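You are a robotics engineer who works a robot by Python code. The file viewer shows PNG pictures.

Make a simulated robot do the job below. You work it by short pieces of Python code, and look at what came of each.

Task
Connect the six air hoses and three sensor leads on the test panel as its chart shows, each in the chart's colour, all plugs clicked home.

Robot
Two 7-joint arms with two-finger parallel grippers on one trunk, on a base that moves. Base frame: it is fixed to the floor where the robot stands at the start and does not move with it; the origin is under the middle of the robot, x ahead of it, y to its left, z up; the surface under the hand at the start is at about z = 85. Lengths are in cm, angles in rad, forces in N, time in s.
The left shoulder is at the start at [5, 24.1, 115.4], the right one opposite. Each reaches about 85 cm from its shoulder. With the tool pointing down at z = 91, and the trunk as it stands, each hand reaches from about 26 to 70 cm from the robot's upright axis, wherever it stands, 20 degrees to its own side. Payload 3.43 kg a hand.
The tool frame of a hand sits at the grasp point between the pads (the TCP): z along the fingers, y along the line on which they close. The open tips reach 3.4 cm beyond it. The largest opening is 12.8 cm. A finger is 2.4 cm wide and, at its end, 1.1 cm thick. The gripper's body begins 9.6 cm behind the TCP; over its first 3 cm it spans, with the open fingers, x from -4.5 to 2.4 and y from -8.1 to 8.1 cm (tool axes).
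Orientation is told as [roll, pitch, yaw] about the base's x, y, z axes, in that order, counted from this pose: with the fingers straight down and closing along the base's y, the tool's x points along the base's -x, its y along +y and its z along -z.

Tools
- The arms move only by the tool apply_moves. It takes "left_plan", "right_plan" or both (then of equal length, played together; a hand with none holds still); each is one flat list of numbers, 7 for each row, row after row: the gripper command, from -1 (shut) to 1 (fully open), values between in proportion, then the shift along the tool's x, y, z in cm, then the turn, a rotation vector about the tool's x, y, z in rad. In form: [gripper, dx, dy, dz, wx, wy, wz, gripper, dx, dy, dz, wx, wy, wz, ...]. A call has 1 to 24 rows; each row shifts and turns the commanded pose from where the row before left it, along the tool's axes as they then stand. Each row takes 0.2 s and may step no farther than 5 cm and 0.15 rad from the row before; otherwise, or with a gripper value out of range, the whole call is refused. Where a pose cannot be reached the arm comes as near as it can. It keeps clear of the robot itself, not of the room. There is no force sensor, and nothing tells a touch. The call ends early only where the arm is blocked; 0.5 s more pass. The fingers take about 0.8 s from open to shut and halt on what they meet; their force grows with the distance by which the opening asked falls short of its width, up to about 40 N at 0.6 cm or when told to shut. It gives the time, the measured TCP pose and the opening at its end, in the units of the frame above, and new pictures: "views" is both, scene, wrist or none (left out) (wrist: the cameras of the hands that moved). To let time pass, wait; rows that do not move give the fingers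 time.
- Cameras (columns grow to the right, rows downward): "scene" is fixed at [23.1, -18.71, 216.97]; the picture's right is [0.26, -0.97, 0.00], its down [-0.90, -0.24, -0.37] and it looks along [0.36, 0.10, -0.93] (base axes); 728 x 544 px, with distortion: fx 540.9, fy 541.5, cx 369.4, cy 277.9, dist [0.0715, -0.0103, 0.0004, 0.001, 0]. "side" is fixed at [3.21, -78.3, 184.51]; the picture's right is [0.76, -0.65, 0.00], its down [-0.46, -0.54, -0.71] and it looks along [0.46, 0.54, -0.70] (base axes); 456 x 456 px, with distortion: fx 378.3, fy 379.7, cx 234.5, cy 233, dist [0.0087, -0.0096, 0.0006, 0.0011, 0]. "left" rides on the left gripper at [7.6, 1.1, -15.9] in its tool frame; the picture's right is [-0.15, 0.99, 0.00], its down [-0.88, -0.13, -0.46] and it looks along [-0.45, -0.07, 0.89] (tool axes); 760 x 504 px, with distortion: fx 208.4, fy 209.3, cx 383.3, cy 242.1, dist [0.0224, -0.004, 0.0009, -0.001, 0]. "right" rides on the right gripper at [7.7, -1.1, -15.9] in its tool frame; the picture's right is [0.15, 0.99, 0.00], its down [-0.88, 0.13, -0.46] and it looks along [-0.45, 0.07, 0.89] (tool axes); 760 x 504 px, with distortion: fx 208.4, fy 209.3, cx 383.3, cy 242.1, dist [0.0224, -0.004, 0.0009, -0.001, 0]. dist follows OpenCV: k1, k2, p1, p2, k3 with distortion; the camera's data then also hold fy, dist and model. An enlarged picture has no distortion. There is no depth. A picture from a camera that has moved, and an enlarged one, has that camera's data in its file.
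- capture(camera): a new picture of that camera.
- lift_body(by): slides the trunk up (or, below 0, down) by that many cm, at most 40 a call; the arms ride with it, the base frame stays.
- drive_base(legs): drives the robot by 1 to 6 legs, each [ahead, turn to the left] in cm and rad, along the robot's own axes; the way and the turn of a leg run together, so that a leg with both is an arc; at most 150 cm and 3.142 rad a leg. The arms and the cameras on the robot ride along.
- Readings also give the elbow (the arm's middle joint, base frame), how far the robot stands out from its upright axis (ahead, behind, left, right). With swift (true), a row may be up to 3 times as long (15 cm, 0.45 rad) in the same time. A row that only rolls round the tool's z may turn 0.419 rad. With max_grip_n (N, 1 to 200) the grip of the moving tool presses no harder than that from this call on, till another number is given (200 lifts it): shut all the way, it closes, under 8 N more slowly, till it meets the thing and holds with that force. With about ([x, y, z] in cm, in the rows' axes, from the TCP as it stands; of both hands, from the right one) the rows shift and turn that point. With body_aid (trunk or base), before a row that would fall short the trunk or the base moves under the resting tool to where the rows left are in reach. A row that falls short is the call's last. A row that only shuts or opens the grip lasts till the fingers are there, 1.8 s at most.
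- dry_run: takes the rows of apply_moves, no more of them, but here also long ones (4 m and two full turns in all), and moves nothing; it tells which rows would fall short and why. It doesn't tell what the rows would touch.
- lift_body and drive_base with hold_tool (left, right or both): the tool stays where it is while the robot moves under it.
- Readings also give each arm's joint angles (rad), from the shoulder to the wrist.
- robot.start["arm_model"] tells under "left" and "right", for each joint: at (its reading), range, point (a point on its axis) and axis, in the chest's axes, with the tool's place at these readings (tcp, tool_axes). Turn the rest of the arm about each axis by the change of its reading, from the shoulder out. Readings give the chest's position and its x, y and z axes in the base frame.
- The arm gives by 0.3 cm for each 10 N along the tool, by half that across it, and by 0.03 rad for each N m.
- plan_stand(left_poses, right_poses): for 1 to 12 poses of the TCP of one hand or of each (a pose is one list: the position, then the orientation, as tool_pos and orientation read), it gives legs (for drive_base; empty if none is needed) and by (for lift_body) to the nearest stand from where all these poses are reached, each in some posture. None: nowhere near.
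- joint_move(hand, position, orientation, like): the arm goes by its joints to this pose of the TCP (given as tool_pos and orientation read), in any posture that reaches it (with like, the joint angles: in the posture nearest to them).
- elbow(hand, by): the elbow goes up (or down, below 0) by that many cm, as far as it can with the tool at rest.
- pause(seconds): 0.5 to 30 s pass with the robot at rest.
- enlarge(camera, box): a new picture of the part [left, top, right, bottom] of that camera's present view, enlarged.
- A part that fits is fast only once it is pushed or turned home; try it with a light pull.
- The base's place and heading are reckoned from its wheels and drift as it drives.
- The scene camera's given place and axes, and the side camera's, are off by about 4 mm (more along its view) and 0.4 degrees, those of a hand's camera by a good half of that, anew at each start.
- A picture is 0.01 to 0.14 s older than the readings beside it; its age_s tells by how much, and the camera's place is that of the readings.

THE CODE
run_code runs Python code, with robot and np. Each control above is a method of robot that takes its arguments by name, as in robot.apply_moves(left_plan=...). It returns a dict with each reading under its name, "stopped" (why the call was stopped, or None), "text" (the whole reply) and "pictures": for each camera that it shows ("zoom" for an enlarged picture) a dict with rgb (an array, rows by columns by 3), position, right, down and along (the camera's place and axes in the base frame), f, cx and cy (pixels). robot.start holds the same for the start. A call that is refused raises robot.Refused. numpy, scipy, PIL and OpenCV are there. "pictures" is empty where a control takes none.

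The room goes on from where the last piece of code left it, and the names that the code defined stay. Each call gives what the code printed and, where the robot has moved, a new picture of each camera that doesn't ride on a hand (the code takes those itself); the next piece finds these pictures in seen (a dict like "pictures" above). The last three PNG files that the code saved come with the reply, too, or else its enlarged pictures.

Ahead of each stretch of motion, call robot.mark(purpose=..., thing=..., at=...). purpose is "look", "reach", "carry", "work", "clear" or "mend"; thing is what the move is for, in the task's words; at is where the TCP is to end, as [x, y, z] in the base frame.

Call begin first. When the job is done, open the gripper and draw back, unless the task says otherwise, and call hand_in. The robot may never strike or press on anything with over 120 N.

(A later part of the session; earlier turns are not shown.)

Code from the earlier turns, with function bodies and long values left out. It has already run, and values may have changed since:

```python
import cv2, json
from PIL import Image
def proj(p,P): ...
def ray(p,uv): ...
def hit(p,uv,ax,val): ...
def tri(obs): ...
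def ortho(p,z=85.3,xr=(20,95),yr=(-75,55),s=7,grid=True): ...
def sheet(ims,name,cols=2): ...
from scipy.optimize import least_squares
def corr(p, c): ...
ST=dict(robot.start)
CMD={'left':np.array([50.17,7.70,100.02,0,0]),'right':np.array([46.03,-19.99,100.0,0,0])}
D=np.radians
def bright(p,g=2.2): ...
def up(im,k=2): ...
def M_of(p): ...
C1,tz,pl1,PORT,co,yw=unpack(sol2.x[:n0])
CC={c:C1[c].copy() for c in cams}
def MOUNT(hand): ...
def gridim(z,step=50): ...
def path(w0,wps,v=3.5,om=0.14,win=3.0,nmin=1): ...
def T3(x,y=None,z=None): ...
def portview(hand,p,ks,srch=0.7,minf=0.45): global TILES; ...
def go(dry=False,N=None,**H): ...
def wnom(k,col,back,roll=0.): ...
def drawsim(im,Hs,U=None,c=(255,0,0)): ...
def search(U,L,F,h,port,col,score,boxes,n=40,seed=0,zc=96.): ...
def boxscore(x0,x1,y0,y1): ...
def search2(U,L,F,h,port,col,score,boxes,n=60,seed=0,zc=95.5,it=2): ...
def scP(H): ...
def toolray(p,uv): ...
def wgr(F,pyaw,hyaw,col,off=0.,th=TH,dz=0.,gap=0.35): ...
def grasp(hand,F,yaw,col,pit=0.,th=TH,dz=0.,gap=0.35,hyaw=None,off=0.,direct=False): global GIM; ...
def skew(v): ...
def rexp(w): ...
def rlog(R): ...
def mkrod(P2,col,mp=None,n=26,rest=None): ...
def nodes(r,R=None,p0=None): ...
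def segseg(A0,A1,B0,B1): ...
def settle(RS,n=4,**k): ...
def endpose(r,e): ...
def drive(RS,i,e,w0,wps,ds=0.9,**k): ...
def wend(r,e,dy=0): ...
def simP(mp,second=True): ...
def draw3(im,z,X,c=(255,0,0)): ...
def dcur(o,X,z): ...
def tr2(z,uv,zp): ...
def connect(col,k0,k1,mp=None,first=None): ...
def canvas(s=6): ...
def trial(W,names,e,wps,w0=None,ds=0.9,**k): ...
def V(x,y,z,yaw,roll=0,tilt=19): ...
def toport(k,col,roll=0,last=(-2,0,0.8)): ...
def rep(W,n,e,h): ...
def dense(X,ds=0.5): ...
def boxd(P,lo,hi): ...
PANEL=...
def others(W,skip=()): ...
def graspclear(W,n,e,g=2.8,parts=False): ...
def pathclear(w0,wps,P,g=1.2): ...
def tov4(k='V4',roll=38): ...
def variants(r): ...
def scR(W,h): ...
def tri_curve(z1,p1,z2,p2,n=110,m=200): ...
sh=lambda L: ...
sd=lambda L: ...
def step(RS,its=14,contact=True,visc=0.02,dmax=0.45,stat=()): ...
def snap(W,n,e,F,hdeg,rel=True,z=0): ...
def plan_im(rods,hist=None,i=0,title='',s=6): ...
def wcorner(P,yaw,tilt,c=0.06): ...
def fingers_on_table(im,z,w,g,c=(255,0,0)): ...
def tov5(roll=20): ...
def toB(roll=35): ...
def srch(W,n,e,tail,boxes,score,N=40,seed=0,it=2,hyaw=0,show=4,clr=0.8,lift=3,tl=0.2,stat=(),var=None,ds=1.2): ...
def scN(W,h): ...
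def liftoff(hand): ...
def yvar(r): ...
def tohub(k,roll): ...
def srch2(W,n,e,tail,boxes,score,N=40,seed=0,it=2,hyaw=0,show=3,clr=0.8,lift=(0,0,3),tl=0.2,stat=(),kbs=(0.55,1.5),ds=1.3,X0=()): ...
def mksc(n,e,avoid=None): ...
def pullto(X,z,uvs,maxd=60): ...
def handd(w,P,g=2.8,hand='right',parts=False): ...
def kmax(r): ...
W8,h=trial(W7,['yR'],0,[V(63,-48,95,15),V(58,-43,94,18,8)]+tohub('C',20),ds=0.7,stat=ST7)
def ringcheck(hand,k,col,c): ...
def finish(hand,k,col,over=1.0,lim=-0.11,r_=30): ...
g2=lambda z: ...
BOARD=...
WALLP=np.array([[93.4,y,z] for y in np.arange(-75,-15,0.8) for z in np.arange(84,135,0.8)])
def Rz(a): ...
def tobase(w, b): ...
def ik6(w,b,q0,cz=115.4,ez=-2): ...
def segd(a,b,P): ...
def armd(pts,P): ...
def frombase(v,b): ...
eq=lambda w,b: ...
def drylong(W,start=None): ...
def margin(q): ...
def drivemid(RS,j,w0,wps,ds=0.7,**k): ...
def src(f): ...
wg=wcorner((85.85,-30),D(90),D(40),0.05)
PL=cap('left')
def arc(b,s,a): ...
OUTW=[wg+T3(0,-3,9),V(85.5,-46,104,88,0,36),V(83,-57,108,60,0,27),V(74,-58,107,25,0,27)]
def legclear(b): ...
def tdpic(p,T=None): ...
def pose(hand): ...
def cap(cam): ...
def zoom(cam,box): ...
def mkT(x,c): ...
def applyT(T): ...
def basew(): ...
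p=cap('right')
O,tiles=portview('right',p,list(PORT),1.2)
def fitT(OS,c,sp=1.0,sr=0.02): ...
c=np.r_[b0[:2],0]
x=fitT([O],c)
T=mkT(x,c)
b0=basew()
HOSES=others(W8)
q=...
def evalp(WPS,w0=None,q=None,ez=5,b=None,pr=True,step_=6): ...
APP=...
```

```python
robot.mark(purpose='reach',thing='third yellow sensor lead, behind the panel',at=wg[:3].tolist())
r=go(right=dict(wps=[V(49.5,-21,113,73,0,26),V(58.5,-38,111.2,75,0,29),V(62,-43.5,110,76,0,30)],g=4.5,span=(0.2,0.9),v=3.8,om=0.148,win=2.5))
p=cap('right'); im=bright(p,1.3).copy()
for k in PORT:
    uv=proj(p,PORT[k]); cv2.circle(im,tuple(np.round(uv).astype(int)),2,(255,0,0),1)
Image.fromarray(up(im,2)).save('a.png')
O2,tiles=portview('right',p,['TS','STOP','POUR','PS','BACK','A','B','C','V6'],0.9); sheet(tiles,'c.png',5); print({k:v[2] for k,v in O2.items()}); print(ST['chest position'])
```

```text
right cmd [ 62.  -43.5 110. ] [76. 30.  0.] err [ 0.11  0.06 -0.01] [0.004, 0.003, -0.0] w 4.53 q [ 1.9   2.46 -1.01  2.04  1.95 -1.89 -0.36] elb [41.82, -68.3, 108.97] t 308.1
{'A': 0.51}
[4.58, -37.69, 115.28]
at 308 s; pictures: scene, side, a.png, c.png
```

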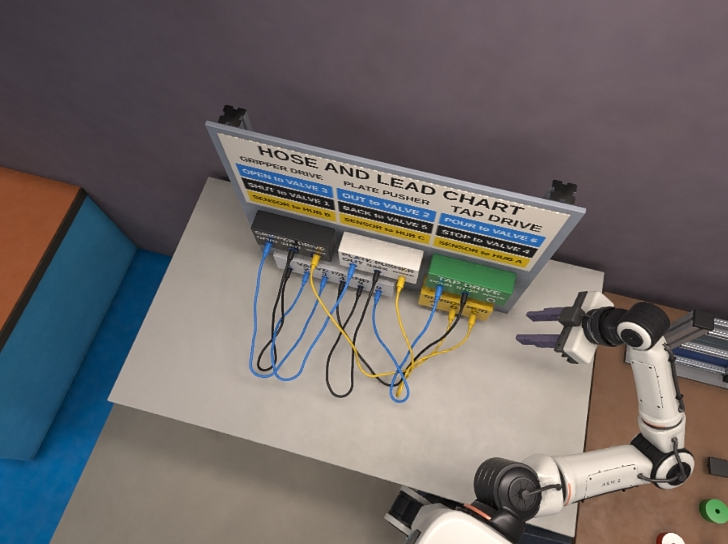

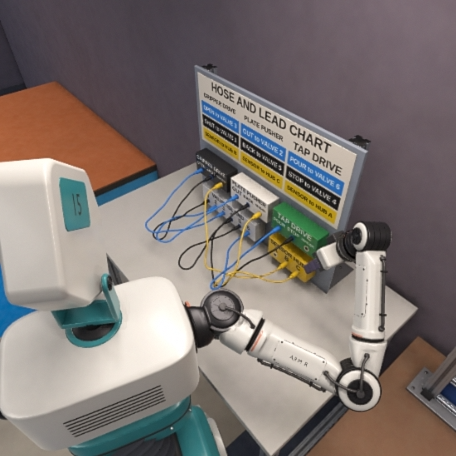

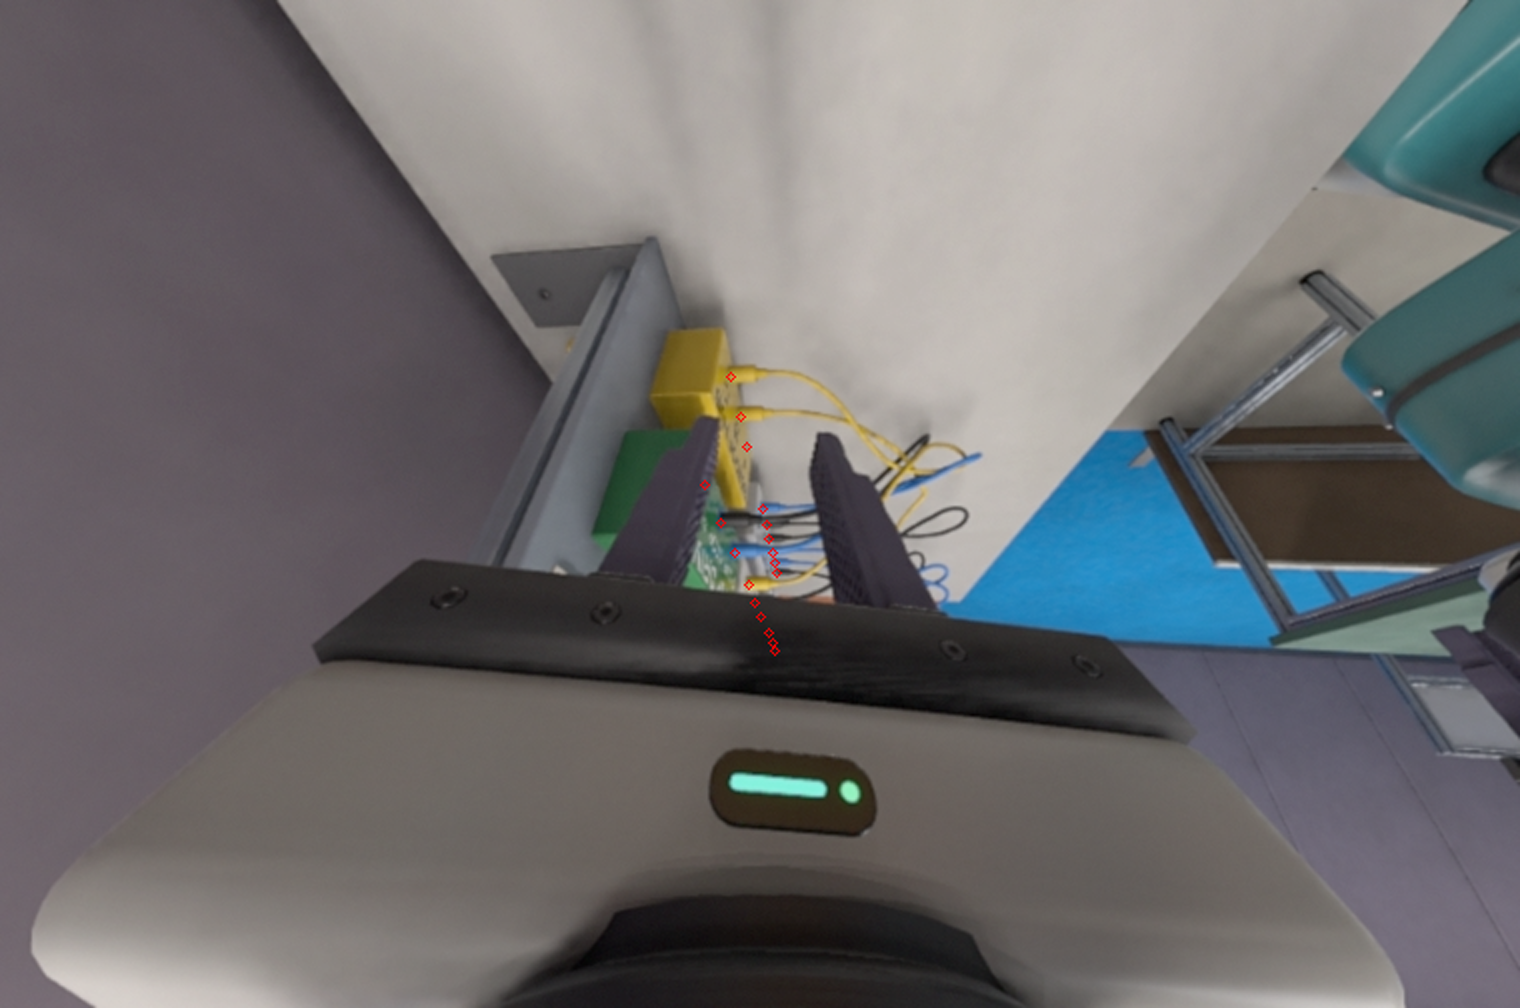

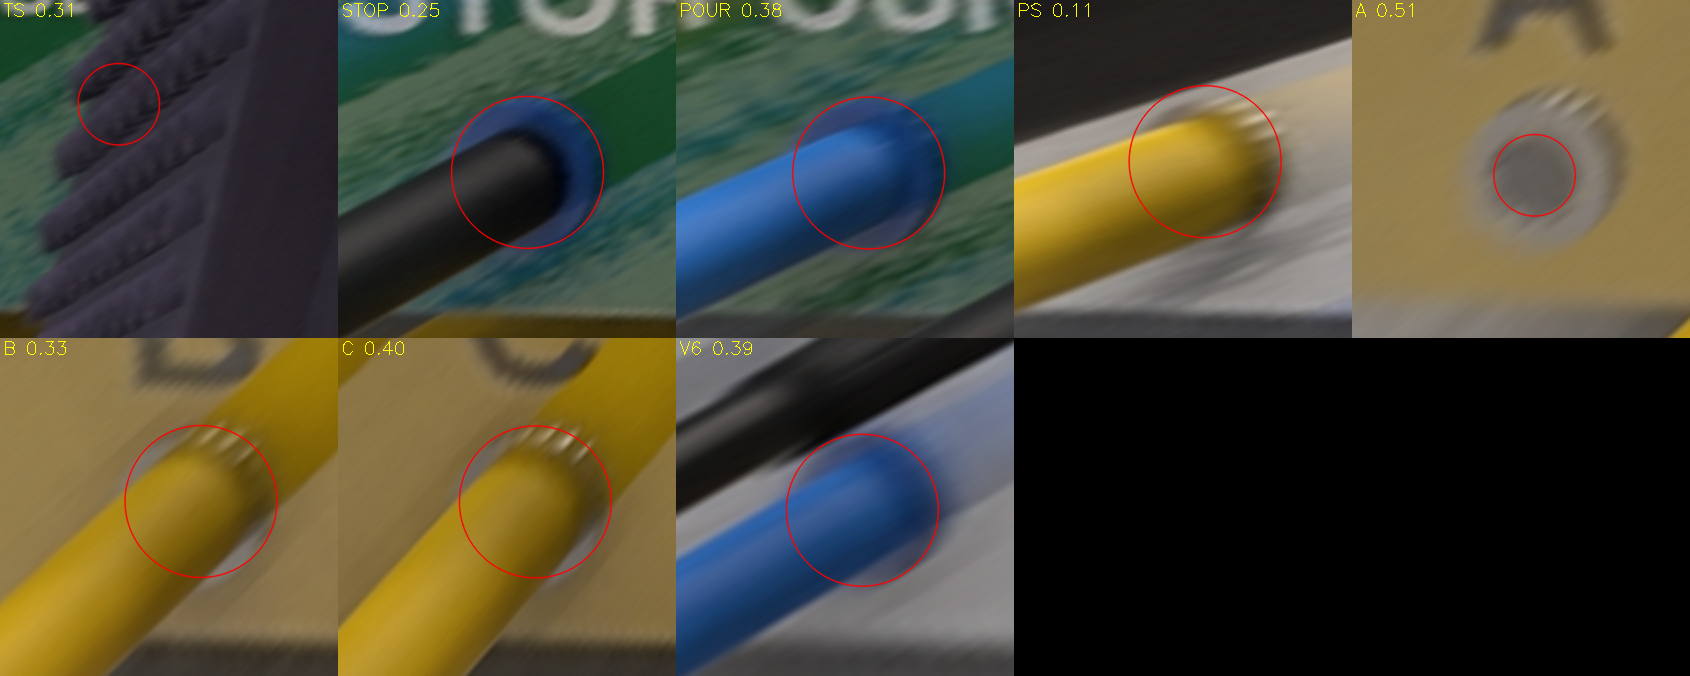

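```python
H1=p; Z1=corr(zoom('right',[225,105,351,189]),CC['right']); Z1b=corr(zoom('right',[215,160,365,260]),CC['right'])
sheet([gridim(Z1),gridim(Z1b)],'a.png',2)
O2,_=portview('right',p,['STOP','POUR','A','B','C','V6'],0.9,0.2); O2={k:(v[0],v[1],0.6) for k,v in O2.items()}
Oa={k:(tdpic(v[0]),v[1],v[2]) for k,v in O.items()}
c=np.r_[b0[:2],0]; x=fitT([O2],c); x=fitT([Oa,O2],c); T=mkT(x,c)
for P in ([68,-10,100],[86,-32,88]): print(P,T['R']@P+T['t']-P)
```

```text
x [-0.02  0.3  -0.    0.03] deg -0.03 sd [0.08 0.29 0.01 0.1 ] res [-0.2  0.1 -0.1  0.3 -0.4 -0.3  0.3  0.2  0.2 -0.   0.1 -0.2]
x [-0.07 -0.02  0.    0.1 ] deg 0.01 sd [0.05 0.12 0.   0.04] res [ 0.1 -1.   0.3 -0.8  0.3 -0.4  0.9  0.1 -0.1  0.3 -0.5 -1.3 -0.3 -0.9 -0.1 -0.7  0.  -0.3 -0.2 -0.4 -0.1  1.  -0.2  1.  -0.6  1.2  0.2  2.1  0.3  2.4 -0.3
  0.7]
[68, -10, 100] [-0.08 -0.01  0.1 ]
[86, -32, 88] [-0.07 -0.    0.1 ]
at 308 s; pictures: a.png
```

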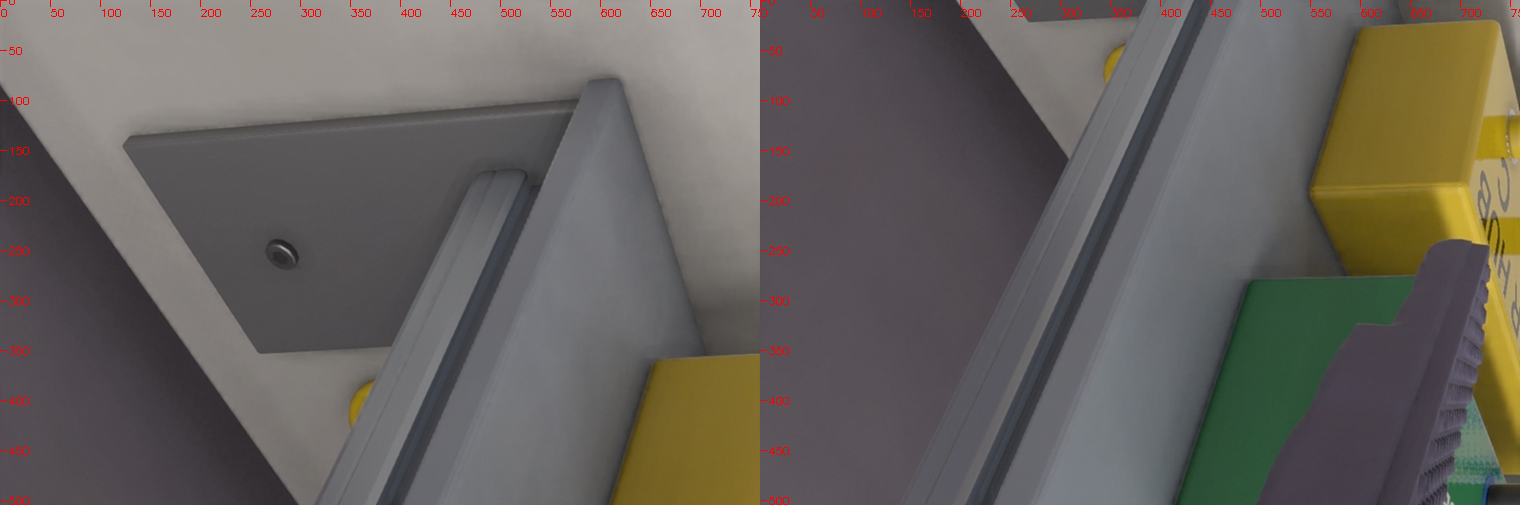

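```python
for n,uv,z in (('plate near-back',(124,146),85.5),('plate far-back',(258,352),85.5),('plate far2',(392,345),85.5),('plate near-front',(577,102),85.2),('bolt',(280,256),85.8),('post corner',(478,172),85.5),('post2',(525,173),85.5),('board back',(592,81),85.1),('board front',(620,80),85.1),('yellow',(355,412),85.35),('yellow2',(372,385),85.35),('table back',(0,85),85.1),('table back',(298,503),85.1)):
    print(n,hit(Z1,uv,2,z))
print(Z1['position'])
```

```text
plate near-back [ 87.76 -41.24  85.5 ]
plate far-back [ 87.85 -34.36  85.5 ]
plate far2 [ 83.1  -34.32  85.5 ]
plate near-front [ 74.2  -41.21  85.2 ]
bolt [ 84.86 -37.8   85.8 ]
post corner [ 77.68 -39.69  85.5 ]
post2 [ 76.31 -39.55  85.5 ]
board back [ 73.62 -41.66  85.1 ]
board front [ 72.84 -41.62  85.1 ]
yellow [ 85.9  -31.69  85.35]
yellow2 [ 84.7  -32.74  85.35]
table back [ 90.53 -42.96  85.1 ]
table back [ 90.6  -27.54  85.1 ]
[ 59.51 -57.77 119.69]
at 308 s; pictures: none, as the robot has not moved
```

```python
W_=[V(68,-48.5,108,78,0,32),V(77,-51,104,84,0,36),V(84.5,-46,99,90,0,40)]
go(dry=True,right=dict(wps=W_,v=3.5,om=0.148,win=2.5))
r=go(right=dict(wps=W_,v=3.5,om=0.148,win=2.5))
H2=p=cap('right'); Image.fromarray(up(bright(p,1.3),2)).save('a.png'); print(ST['chest position'])
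```

```text
rows 11 every row is in reach
right cmd [ 84.5 -46.   99. ] [90. 40.  0.] err [-0.09 -0.08  0.05] [-0.0, 0.002, -0.001] w 4.53 q [ 1.92  1.98 -1.45  0.8   1.86 -1.72 -1.42] elb [53.29, -59.81, 111.64] t 310.8
[4.57, -37.69, 115.25]
at 311 s; pictures: scene, side, a.png
```

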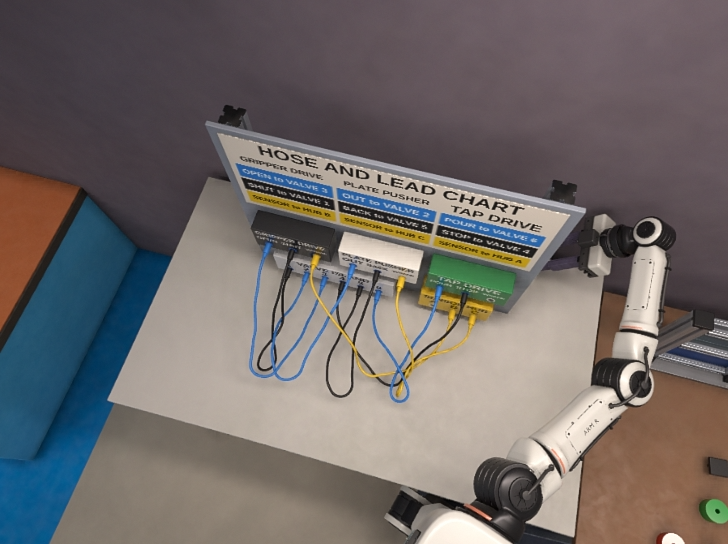

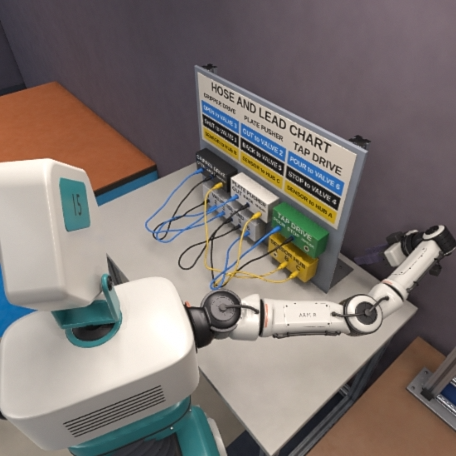

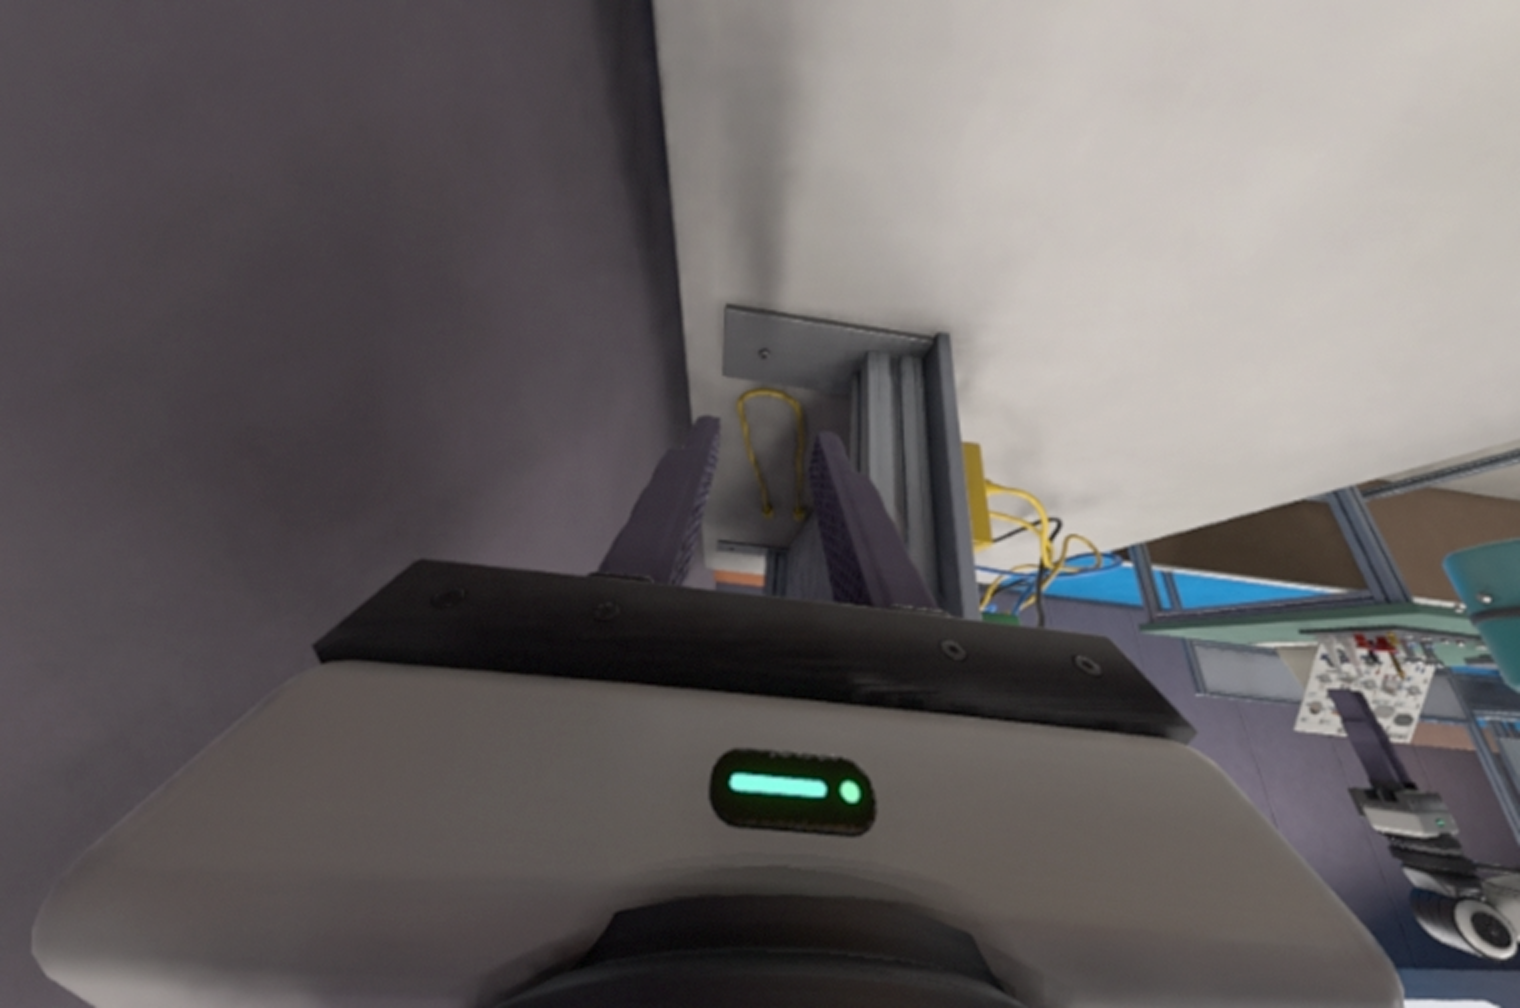

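```python
Z2=corr(zoom('right',[330,180,456,264]),CC['right']); Z2b=corr(zoom('right',[345,140,495,240]),CC['right']); Z2c=corr(zoom('right',[320,235,446,319]),CC['right'])
def gi(z,g=1.8,step=50):
    im=bright(z,g).copy()
    for u in range(0,im.shape[1],step): cv2.line(im,(u,0),(u,6),(255,0,0),1); cv2.putText(im,str(u),(u,16),0,0.35,(255,0,0),1)
    for v in range(0,im.shape[0],step): cv2.line(im,(0,v),(6,v),(255,0,0),1); cv2.putText(im,str(v),(8,v+4),0,0.35,(255,0,0),1)
    return im
sheet([gi(Z2,2.2),gi(Z2b),gi(Z2c,2.2),ortho(Z2,85.35,(70,95),(-38,0),14)[:504,:760]],'a.png',2)
print(Z2['position'])
```

```text
[ 85.53 -61.98 106.27]
at 311 s; pictures: a.png
```

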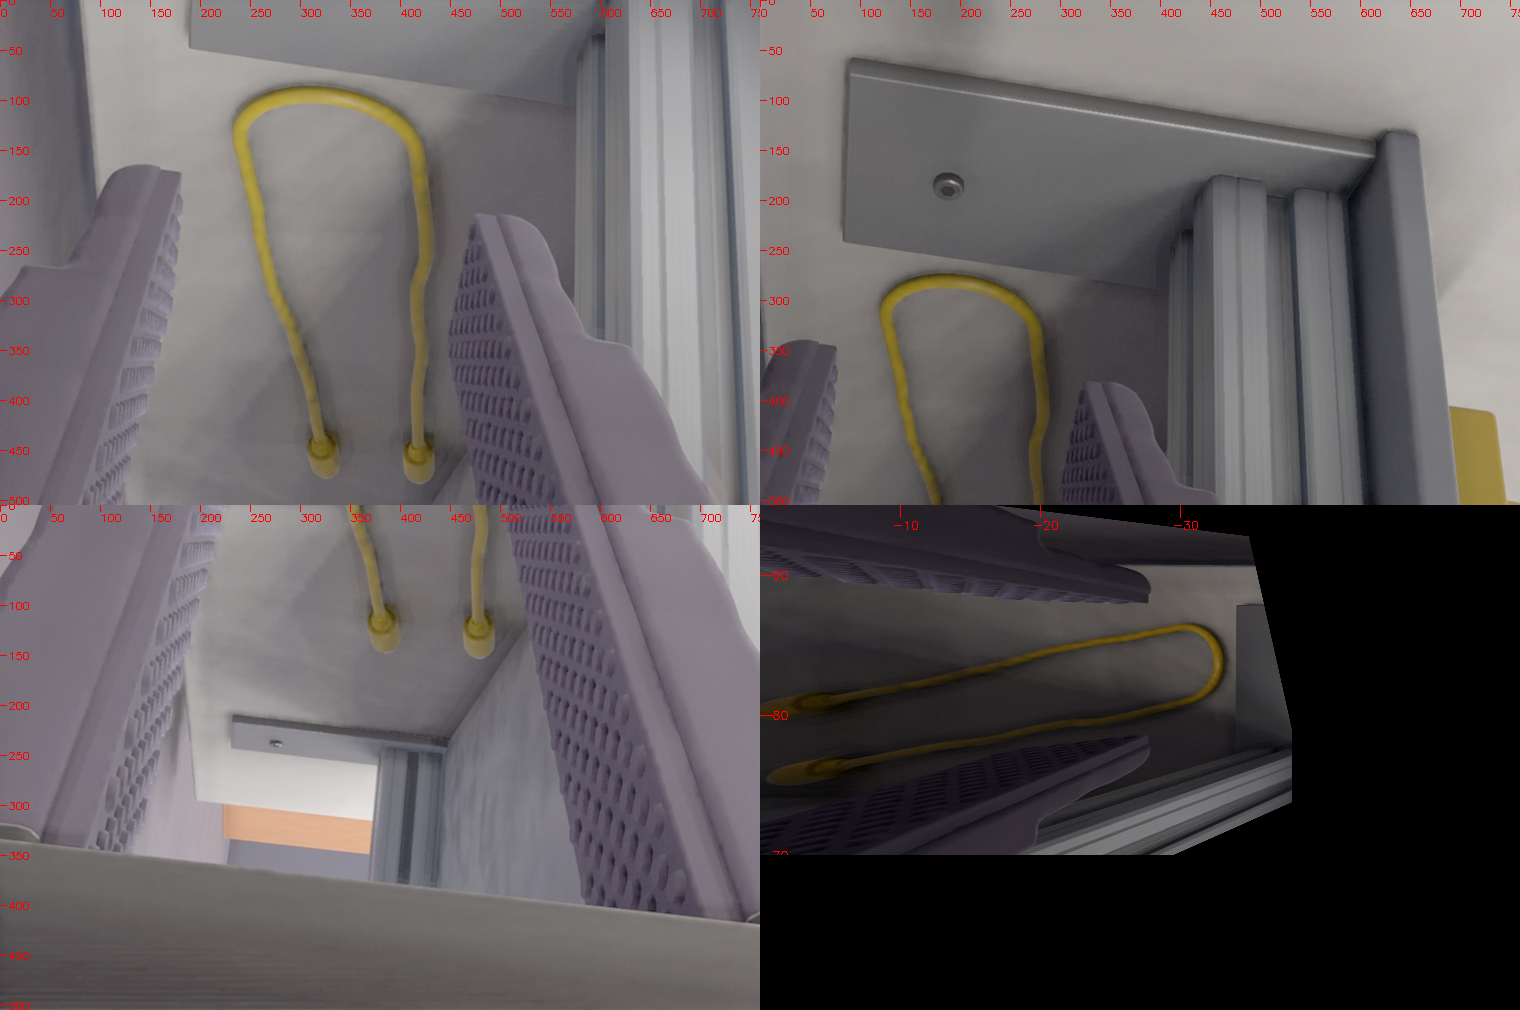

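```python
print('plate corner near',tri([(Z1,(124,146)),(Z2b,(91,73))]))
print('plate corner far',tri([(Z1,(258,352)),(Z2b,(83,240))]))
print('bolt',tri([(Z1,(280,256)),(Z2b,(188,189))]))
print('board back bottom',tri([(Z1,(592,81)),(Z2b,(620,135))]))
for n,uv in (('post rear near',(436,195)),('post rear near b',(452,178)),('post rear far',(411,250)),('post front',(590,195))): print(n,hit(Z2b,uv,2,85.55))
print('post silhouette',hit(Z2b,(410,300),1,-35.8),hit(Z2b,(410,440),1,-35.8),hit(Z2b,(434,440),1,-39.5))
px_=[(320,437),(312,390),(297,345),(277,295),(262,240),(252,190),(242,150),(241,128),(252,110),(280,98),(310,94),(350,100),(385,117),(410,142),(420,175),(425,215),(424,255),(417,290),(420,335),(420,380),(417,440)]
CAB=np.array([hit(Z2,uv,2,85.35) for uv in px_]); print(CAB[:,:2].round(2).tolist())
for uv in ((325,468),(419,474)): print(hit(Z2,uv,2,85.85))
print('table back',hit(Z2,(84,5),2,85.1),hit(Z2,(96,190),2,85.1),hit(Z2c,(196,294),2,85.1))
print('wall/cabinet',[hit(Z2c,(223,299),1,y) for y in (104,)],[hit(Z2c,(228,334),1,y) for y in (150,170,190)])
print(np.linalg.norm(np.diff(CAB,axis=0),axis=1).sum())
```

```text
plate corner near (array([ 87.73, -41.24,  85.55]), [array([-0.2,  0.6]), array([ 0.4, -0.6])])
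plate corner far (array([ 87.83, -34.37,  85.55]), [array([-0.3,  0.6]), array([ 0.4, -0.6])])
bolt (array([ 84.84, -37.81,  85.86]), [array([-0.2,  0.7]), array([ 0.4, -0.6])])
board back bottom (array([ 73.73, -41.5 ,  85.  ]), [array([-1. ,  4.6]), array([ 3.1, -3.8])])
post rear near [ 77.88 -38.7   85.55]
post rear near b [ 77.67 -39.46  85.55]
post rear far [ 77.83 -36.17  85.55]
post front [ 73.78 -39.61  85.55]
post silhouette [ 77.73 -35.8   87.11] [ 77.68 -35.8   91.88] [ 78.19 -39.5   93.83]
[[81.14, -5.51], [82.13, -11.24], [83.22, -15.76], [84.37, -20.0], [85.21, -24.03], [85.75, -27.2], [86.19, -29.42], [86.28, -30.58], [86.02, -31.56], [85.27, -32.33], [84.46, -32.72], [83.33, -32.71], [82.24, -32.14], [81.33, -31.08], [80.72, -29.4], [80.13, -27.11], [79.67, -24.5], [79.43, -21.88], [78.63, -18.18], [77.82, -13.83], [76.64, -6.73]]
[80.51 -2.53 85.85]
[75.89 -3.36 85.85]
table back [ 90.66 -34.84  85.1 ] [ 90.84 -25.44  85.1 ] [91.21 45.87 85.1 ]
wall/cabinet [array([ 90.71, 104.  ,  73.94])] [array([ 90.53, 150.  ,  70.61]), array([ 91.  , 170.  ,  67.25]), array([ 91.47, 190.  ,  63.88])]
57.20520278988949
at 311 s; pictures: none, as the robot has not moved
```

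```python
PLc=tdpic(PL); im=gi(PL,2.0)
for x_,c_ in ((93.4,(255,0,0)),(90,(0,255,0))):
    draw3(im,PLc,np.array([[x_+0.0063*(y+35),y,0] for y in np.arange(-30,110,5)]),c_)
a_=up(im[:330,:330],3)
z=corr(zoom('right',[0,330,260,503]),CC['right']); z2_=corr(zoom('right',[500,330,760,503]),CC['right'])
# housing silhouette in tool axes
t,M=MOUNT('right'); p=H2
for uv in ((16,468),(699,497),(158,326),(597,367)):
    d=M@(M_of(p).T@ray(p,uv)); print(uv,[np.round(t+d*(xx-t[0])/d[0],2).tolist() for xx in (2.4,2.0,1.0)])
zs=zoom('side',[330,190,456,316]); 
sheet([a_,up(bright(zs,1.8),2)],'a.png',2)
```

```text
(16, 468) [[2.4, -5.79, -14.34], [2.0, -6.16, -14.23], [1.0, -7.08, -13.98]]
(699, 497) [[2.4, 5.92, -14.22], [2.0, 6.45, -14.11], [1.0, 7.76, -13.83]]
(158, 326) [[2.4, -6.1, -11.75], [2.0, -6.49, -11.45], [1.0, -7.46, -10.7]]
(597, 367) [[2.4, 6.29, -11.66], [2.0, 6.85, -11.36], [1.0, 8.23, -10.59]]
at 311 s; pictures: a.png
```

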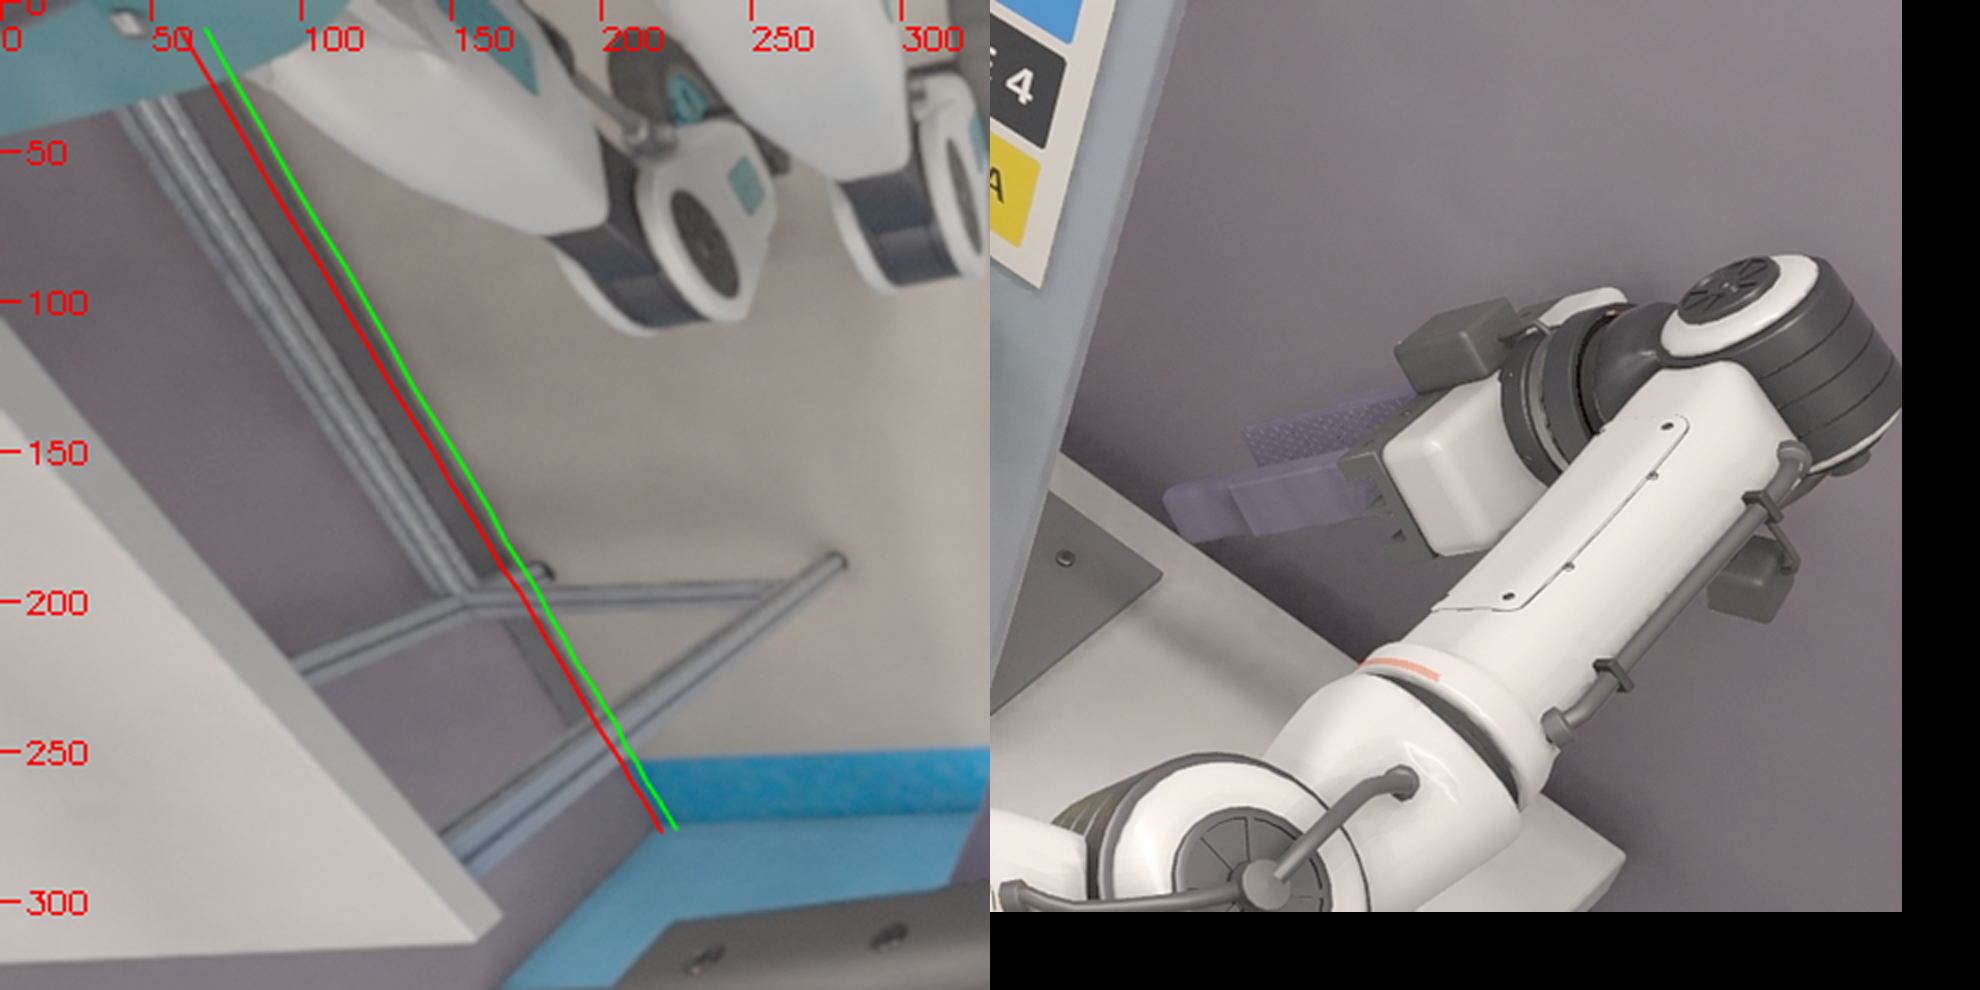

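```python
from scipy.ndimage import gaussian_filter
ZA=[corr(zoom('right',b),CC['right']) for b in ([0,0,330,219],[0,120,330,339])]
ZS=corr(zoom('side',[300,60,456,216]),CC['side']); ZS2=corr(zoom('side',[330,190,456,316]),CC['side']); ZC=corr(zoom('scene',[540,80,728,220]),CC['scene'])
def wallim(z,x,yr=(-75,-35),zr=(80,130),s=6):
    Y,Zz=np.meshgrid(np.arange(yr[1],yr[0],-1/s),np.arange(zr[1],zr[0],-1/s)); P=np.stack([x+0.0063*(Y+40),Y,Zz],-1)
    uv=proj(z,P).astype(np.float32); ok=((P-z['position'])@z['along'])>0; uv[~ok]=-1
    if 'dist' in z:
        d=P-z['position']; uv[np.hypot(d@z['right'],d@z['down'])/np.maximum(d@z['along'],1e-6)>2.3]=-1
    return cv2.remap(z['rgb'],uv[...,0],uv[...,1],cv2.INTER_LINEAR)
def hp(im,s1=2,s2=14):
    g=np.log(im.astype(float).sum(-1)+1); m=(im.sum(-1)>20).astype(float)
    f=lambda s:gaussian_filter(g*m,s)/np.maximum(gaussian_filter(m,s),1e-3)
    return (f(s1)-f(s2))*m
ims=[wallim(z,93.4) for z in (ZA[0],ZA[1],H1,ZS,ZS2,ZC)]
sheet([np.clip(i*1.8,0,255).astype(np.uint8) for i in ims]+[np.dstack([np.clip(128+hp(i)*4000,0,255).astype(np.uint8)]*3) for i in ims],'a.png',6)
```

```text
at 311 s; pictures: a.png
```

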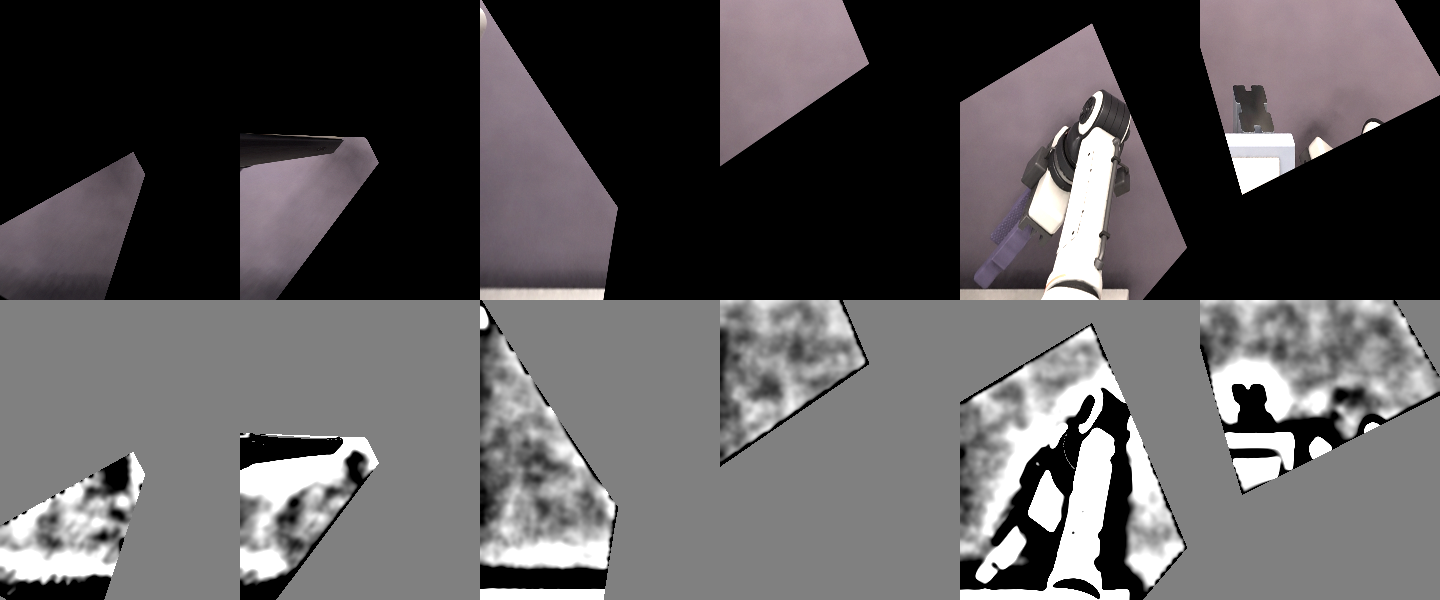

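```python
from scipy.ndimage import binary_erosion
def ncc(za,zb,x,yr,zr,s1=2,s2=9):
    A=wallim(za,x,yr,zr); B=wallim(zb,x,yr,zr); m=binary_erosion((A.sum(-1)>20)&(B.sum(-1)>20),iterations=8)
    if m.sum()<500: return 0,0
    A=A*m[...,None]; B=B*m[...,None]; m2=binary_erosion(m,iterations=4)
    a=hp(A,s1,s2)[m2]; b=hp(B,s1,s2)[m2]; a=np.clip(a,-0.02,0.02); b=np.clip(b,-0.02,0.02); return np.corrcoef(a,b)[0,1],m2.sum()
for za,zb,yr,zr in ((ZA[0],H1,(-58,-38),(87,102)),(ZA[1],H1,(-55,-30),(87,100)),(H2,H1,(-58,-30),(87,100)),(ZS,ZC,(-58,-35),(119,140))):
    print([(round(x,1),round(ncc(za,zb,x,yr,zr)[0],2)) for x in np.arange(91,96.1,0.3)])
```

```text
[(np.float64(91.0), np.float64(0.48)), (np.float64(91.3), np.float64(0.54)), (np.float64(91.6), np.float64(0.4)), (np.float64(91.9), np.float64(0.08)), (np.float64(92.2), np.float64(0.03)), (np.float64(92.5), np.float64(0.03)), (np.float64(92.8), np.float64(0.03)), (np.float64(93.1), np.float64(0.03)), (np.float64(93.4), np.float64(0.01)), (np.float64(93.7), np.float64(0.08)), (np.float64(94.0), np.float64(0.08)), (np.float64(94.3), np.float64(0.05)), (np.float64(94.6), np.float64(0.04)), (np.float64(94.9), np.float64(0.0)), (np.float64(95.2), np.float64(-0.06)), (np.float64(95.5), np.float64(-0.15)), (np.float64(95.8), np.float64(-0.18))]
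[(np.float64(91.0), np.float64(0.41)), (np.float64(91.3), np.float64(0.27)), (np.float64(91.6), np.float64(0.1)), (np.float64(91.9), np.float64(0.05)), (np.float64(92.2), np.float64(0.03)), (np.float64(92.5), np.float64(0.13)), (np.float64(92.8), np.float64(0.33)), (np.float64(93.1), np.float64(0.37)), (np.float64(93.4), np.float64(0.31)), (np.float64(93.7), np.float64(0.27)), (np.float64(94.0), np.float64(0.21)), (np.float64(94.3), np.float64(0.12)), (np.float64(94.6), np.float64(0.0)), (np.float64(94.9), np.float64(-0.11)), (np.float64(95.2), np.float64(-0.23)), (np.float64(95.5), np.float64(-0.29)), (np.float64(95.8), np.float64(-0.31))]
[(np.float64(91.0), np.float64(0.38)), (np.float64(91.3), np.float64(0.34)), (np.float64(91.6), np.float64(0.18)), (np.float64(91.9), np.float64(0.05)), (np.float64(92.2), np.float64(0.01)), (np.float64(92.5), np.float64(0.11)), (np.float64(92.8), np.float64(0.28)), (np.float64(93.1), np.float64(0.36)), (np.float64(93.4), np.float64(0.3)), (np.float64(93.7), np.float64(0.19)), (np.float64(94.0), np.float64(0.1)), (np.float64(94.3), np.float64(0.05)), (np.float64(94.6), np.float64(0.02)), (np.float64(94.9), np.float64(-0.04)), (np.float64(95.2), np.float64(-0.11)), (np.float64(95.5), np.float64(-0.17)), (np.float64(95.8), np.float64(-0.18))]
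[(np.float64(91.0), np.float64(0.37)), (np.float64(91.3), np.float64(0.46)), (np.float64(91.6), np.float64(0.59)), (np.float64(91.9), np.float64(0.71)), (np.float64(92.2), np.float64(0.8)), (np.float64(92.5), np.float64(0.86)), (np.float64(92.8), np.float64(0.87)), (np.float64(93.1), np.float64(0.82)), (np.float64(93.4), np.float64(0.74)), (np.float64(93.7), np.float64(0.64)), (np.float64(94.0), np.float64(0.53)), (np.float64(94.3), np.float64(0.42)), (np.float64(94.6), np.float64(0.33)), (np.float64(94.9), np.float64(0.26)), (np.float64(95.2), np.float64(0.19)), (np.float64(95.5), np.float64(0.14)), (np.float64(95.8), np.float64(0.12))]
at 311 s; pictures: none, as the robot has not moved
```

```python
xs=np.arange(90.5,95.1,0.15)
def sweep(za,zb,yr,zr,s1=2,s2=9):
    v=np.array([ncc(za,zb,x,yr,zr,s1,s2) for x in xs]); i=np.argmax(v[:,0]); return round(xs[i],2),v[i].round(2),v[::3,0].round(2)
print(sweep(ZA[0],H1,(-58,-38),(90,102)))
print(sweep(ZA[1],H1,(-55,-30),(90,100)))
print(sweep(H2,H1,(-58,-30),(90,100)))
print(sweep(ZS,H1,(-45,-20),(108,135)))
print(sweep(ZS,ZC,(-58,-45),(119,140)))
print(sweep(ZS,ZC,(-45,-25),(119,140)))
ZC2=corr(zoom('scene',[330,20,580,207]),CC['scene']); ZS3=corr(zoom('side',[250,0,420,170]),CC['side'])
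print(sweep(ZS3,ZC2,(-35,0),(128,150)))
print(sweep(ZS3,ZC,(-58,-35),(119,150)))
```

```text
(np.float64(90.8), array([   0.35, 2646.  ]), array([ 0.34,  0.29,  0.18,  0.05, -0.02, -0.06, -0.06, -0.01, -0.04, -0.08, -0.14]))
(np.float64(90.5), array([   0.48, 3049.  ]), array([ 0.48,  0.38,  0.  , -0.2 , -0.11,  0.2 ,  0.33,  0.26,  0.2 ,  0.07, -0.1 ]))
(np.float64(93.2), array([   0.37, 4965.  ]), array([ 0.36,  0.22, -0.03, -0.24, -0.19,  0.17,  0.37,  0.24,  0.15,  0.11,  0.02]))
(np.float64(93.05), array([    0.16, 12623.  ]), array([-0.06, -0.  ,  0.05,  0.1 ,  0.13,  0.15,  0.16,  0.14,  0.11,  0.07,  0.04]))
(np.float64(92.75), array([   0.9, 4155. ]), array([0.23, 0.33, 0.5 , 0.68, 0.84, 0.9 , 0.83, 0.7 , 0.53, 0.41, 0.32]))
(np.float64(92.6), array([   0.86, 4881.  ]), array([0.45, 0.52, 0.62, 0.73, 0.84, 0.85, 0.79, 0.68, 0.52, 0.39, 0.25]))
(np.float64(92.75), array([    0.95, 19963.  ]), array([0.11, 0.21, 0.55, 0.73, 0.89, 0.95, 0.88, 0.69, 0.47, 0.27, 0.12]))
(np.float64(92.6), array([   0.87, 3504.  ]), array([0.27, 0.38, 0.52, 0.69, 0.83, 0.86, 0.77, 0.61, 0.43, 0.3 , 0.23]))
at 311 s; pictures: 1797_zoom.png, 1798_zoom.png
```

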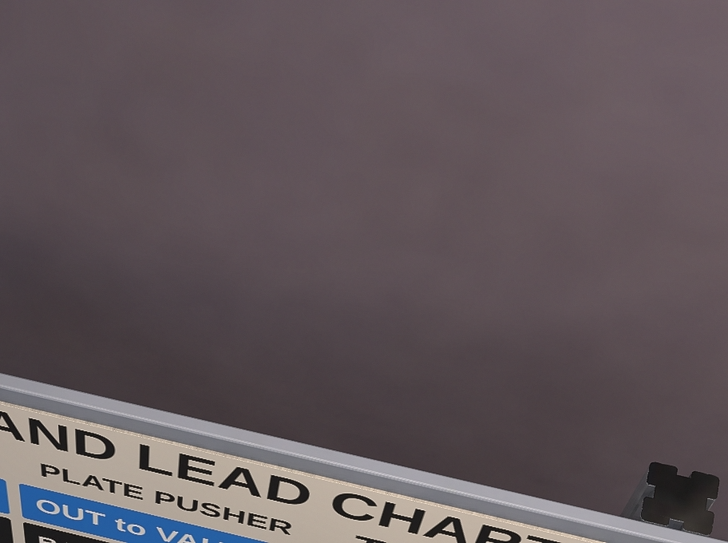

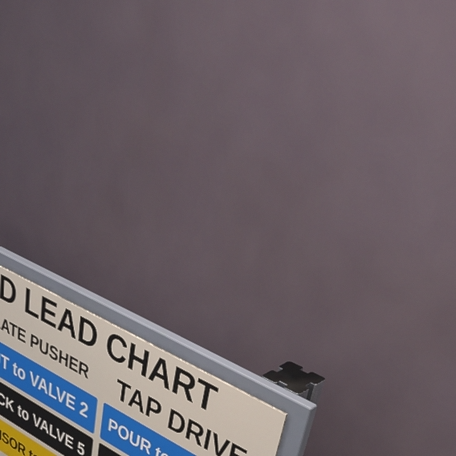

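```python
WALLP[:,0]=92.7
BOARD=np.array([[x,y,z] for z in np.arange(85.5,140,1.0) for x,y in [(72.8,-41.6),(73.7,-41.6),(77.85,-39.6),(77.85,-37.6),(77.85,-35.7),(75.8,-39.6),(72.8,-38),(72.8,-34),(72.8,-30),(73.8,-30),(73.8,-26)]])
wg=wcorner((85.3,-30.2),D(90),D(40),-0.02); print(wg)
W_=[V(85.3,-42,96.8,90,0,40),wg+T3(0,-2.6,3.0)]
q=np.array(ST['right_joint angles'])
for w in path(CMD['right'],W_+[wg],2.5,0.25,1):
    q,e,pts=ik6(w,b0,q,ez=-4); print(w[:3].round(1),round(e,2),round(margin(q),2),'arm',round(armd(pts,BOARD),1),handd(w,BOARD,3.8,parts=True),round(handd(w,WALLP,3.8),1),pts[3].round(0))
go(dry=True,right=dict(wps=W_+[wg],v=2,win=2))
r=go(right=dict(wps=W_,g=3.8,v=2.0,win=2.0))
H3=p=cap('right'); Z3=corr(zoom('right',[320,185,446,269]),CC['right']); im=gi(Z3,2.2); draw3(im,Z3,CAB,(0,255,0)); fingers_on_table(im,Z3,wg,3.8)
zs=zoom('side',[310,190,436,316])
sheet([bright(p,1.6),im,bright(zs,1.6)],'a.png',2); print(ST['chest position'])
```

```text
[ 85.3  -31.47  88.46   1.57   0.7    0.  ]
[ 84.7 -45.1  98.5] 0.0 0.31 arm 13.7 {'tip': 4.5, 'fin': 4.7, 'root': 6.8, 'hous': 8.9, 'bulge': 9.2, 'wrist': 10.6, 'cam': 18.5} 1.6 [ 55. -59. 111.]
[ 85.1 -43.1  97.4] 0.0 0.37 arm 12.4 {'tip': 4.2, 'fin': 3.8, 'root': 5.2, 'hous': 7.5, 'bulge': 7.8, 'wrist': 9.5, 'cam': 16.8} 1.2 [ 55. -59. 111.]
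[ 85.3 -41.2  96.2] 0.0 0.44 arm 10.8 {'tip': 4.4, 'fin': 3.6, 'root': 3.8, 'hous': 5.8, 'bulge': 6.5, 'wrist': 8.1, 'cam': 15.1} 1.0 [ 55. -59. 111.]
[ 85.3 -39.3  95. ] 0.0 0.51 arm 9.1 {'tip': 4.5, 'fin': 3.7, 'root': 3.0, 'hous': 3.9, 'bulge': 5.5, 'wrist': 7.0, 'cam': 13.4} 1.0 [ 56. -59. 111.]
[ 85.3 -37.4  93.7] 0.0 0.58 arm 7.4 {'tip': 4.5, 'fin': 3.7, 'root': 3.0, 'hous': 2.2, 'bulge': 5.0, 'wrist': 6.0, 'cam': 11.8} 1.0 [ 56. -58. 111.]
[ 85.3 -35.5  92.4] 0.0 0.65 arm 5.8 {'tip': 4.5, 'fin': 3.7, 'root': 3.0, 'hous': 1.1, 'bulge': 5.0, 'wrist': 4.7, 'cam': 10.3} 1.0 [ 56. -58. 111.]
[ 85.3 -33.7  91. ] 0.0 0.6 arm 4.4 {'tip': 5.0, 'fin': 3.7, 'root': 3.0, 'hous': 1.1, 'bulge': 5.0, 'wrist': 3.8, 'cam': 9.1} 1.0 [ 57. -57. 111.]
[ 85.3 -32.2  89.3] 0.0 0.5 arm 3.2 {'tip': 5.8, 'fin': 3.7, 'root': 3.0, 'hous': 1.1, 'bulge': 5.0, 'wrist': 3.2, 'cam': 8.2} 1.0 [ 57. -57. 111.]
[ 85.3 -31.5  88.5] 0.0 0.45 arm 2.7 {'tip': 6.2, 'fin': 3.9, 'root': 3.0, 'hous': 1.1, 'bulge': 5.0, 'wrist': 3.0, 'cam': 7.8} 1.0 [ 57. -56. 111.]
rows 12 every row is in reach
right cmd [ 85.3  -34.07  91.46] [90. 40.  0.] err [ 0.04 -0.06 -0.18] [-0.004, 0.005, 0.0] w 3.77 q [ 2.11  1.92 -1.97  0.96  2.02 -1.36 -1.3 ] elb [54.99, -57.34, 110.14] t 313.1
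[4.58, -37.69, 115.25]
at 313 s; pictures: scene, side, a.png
```

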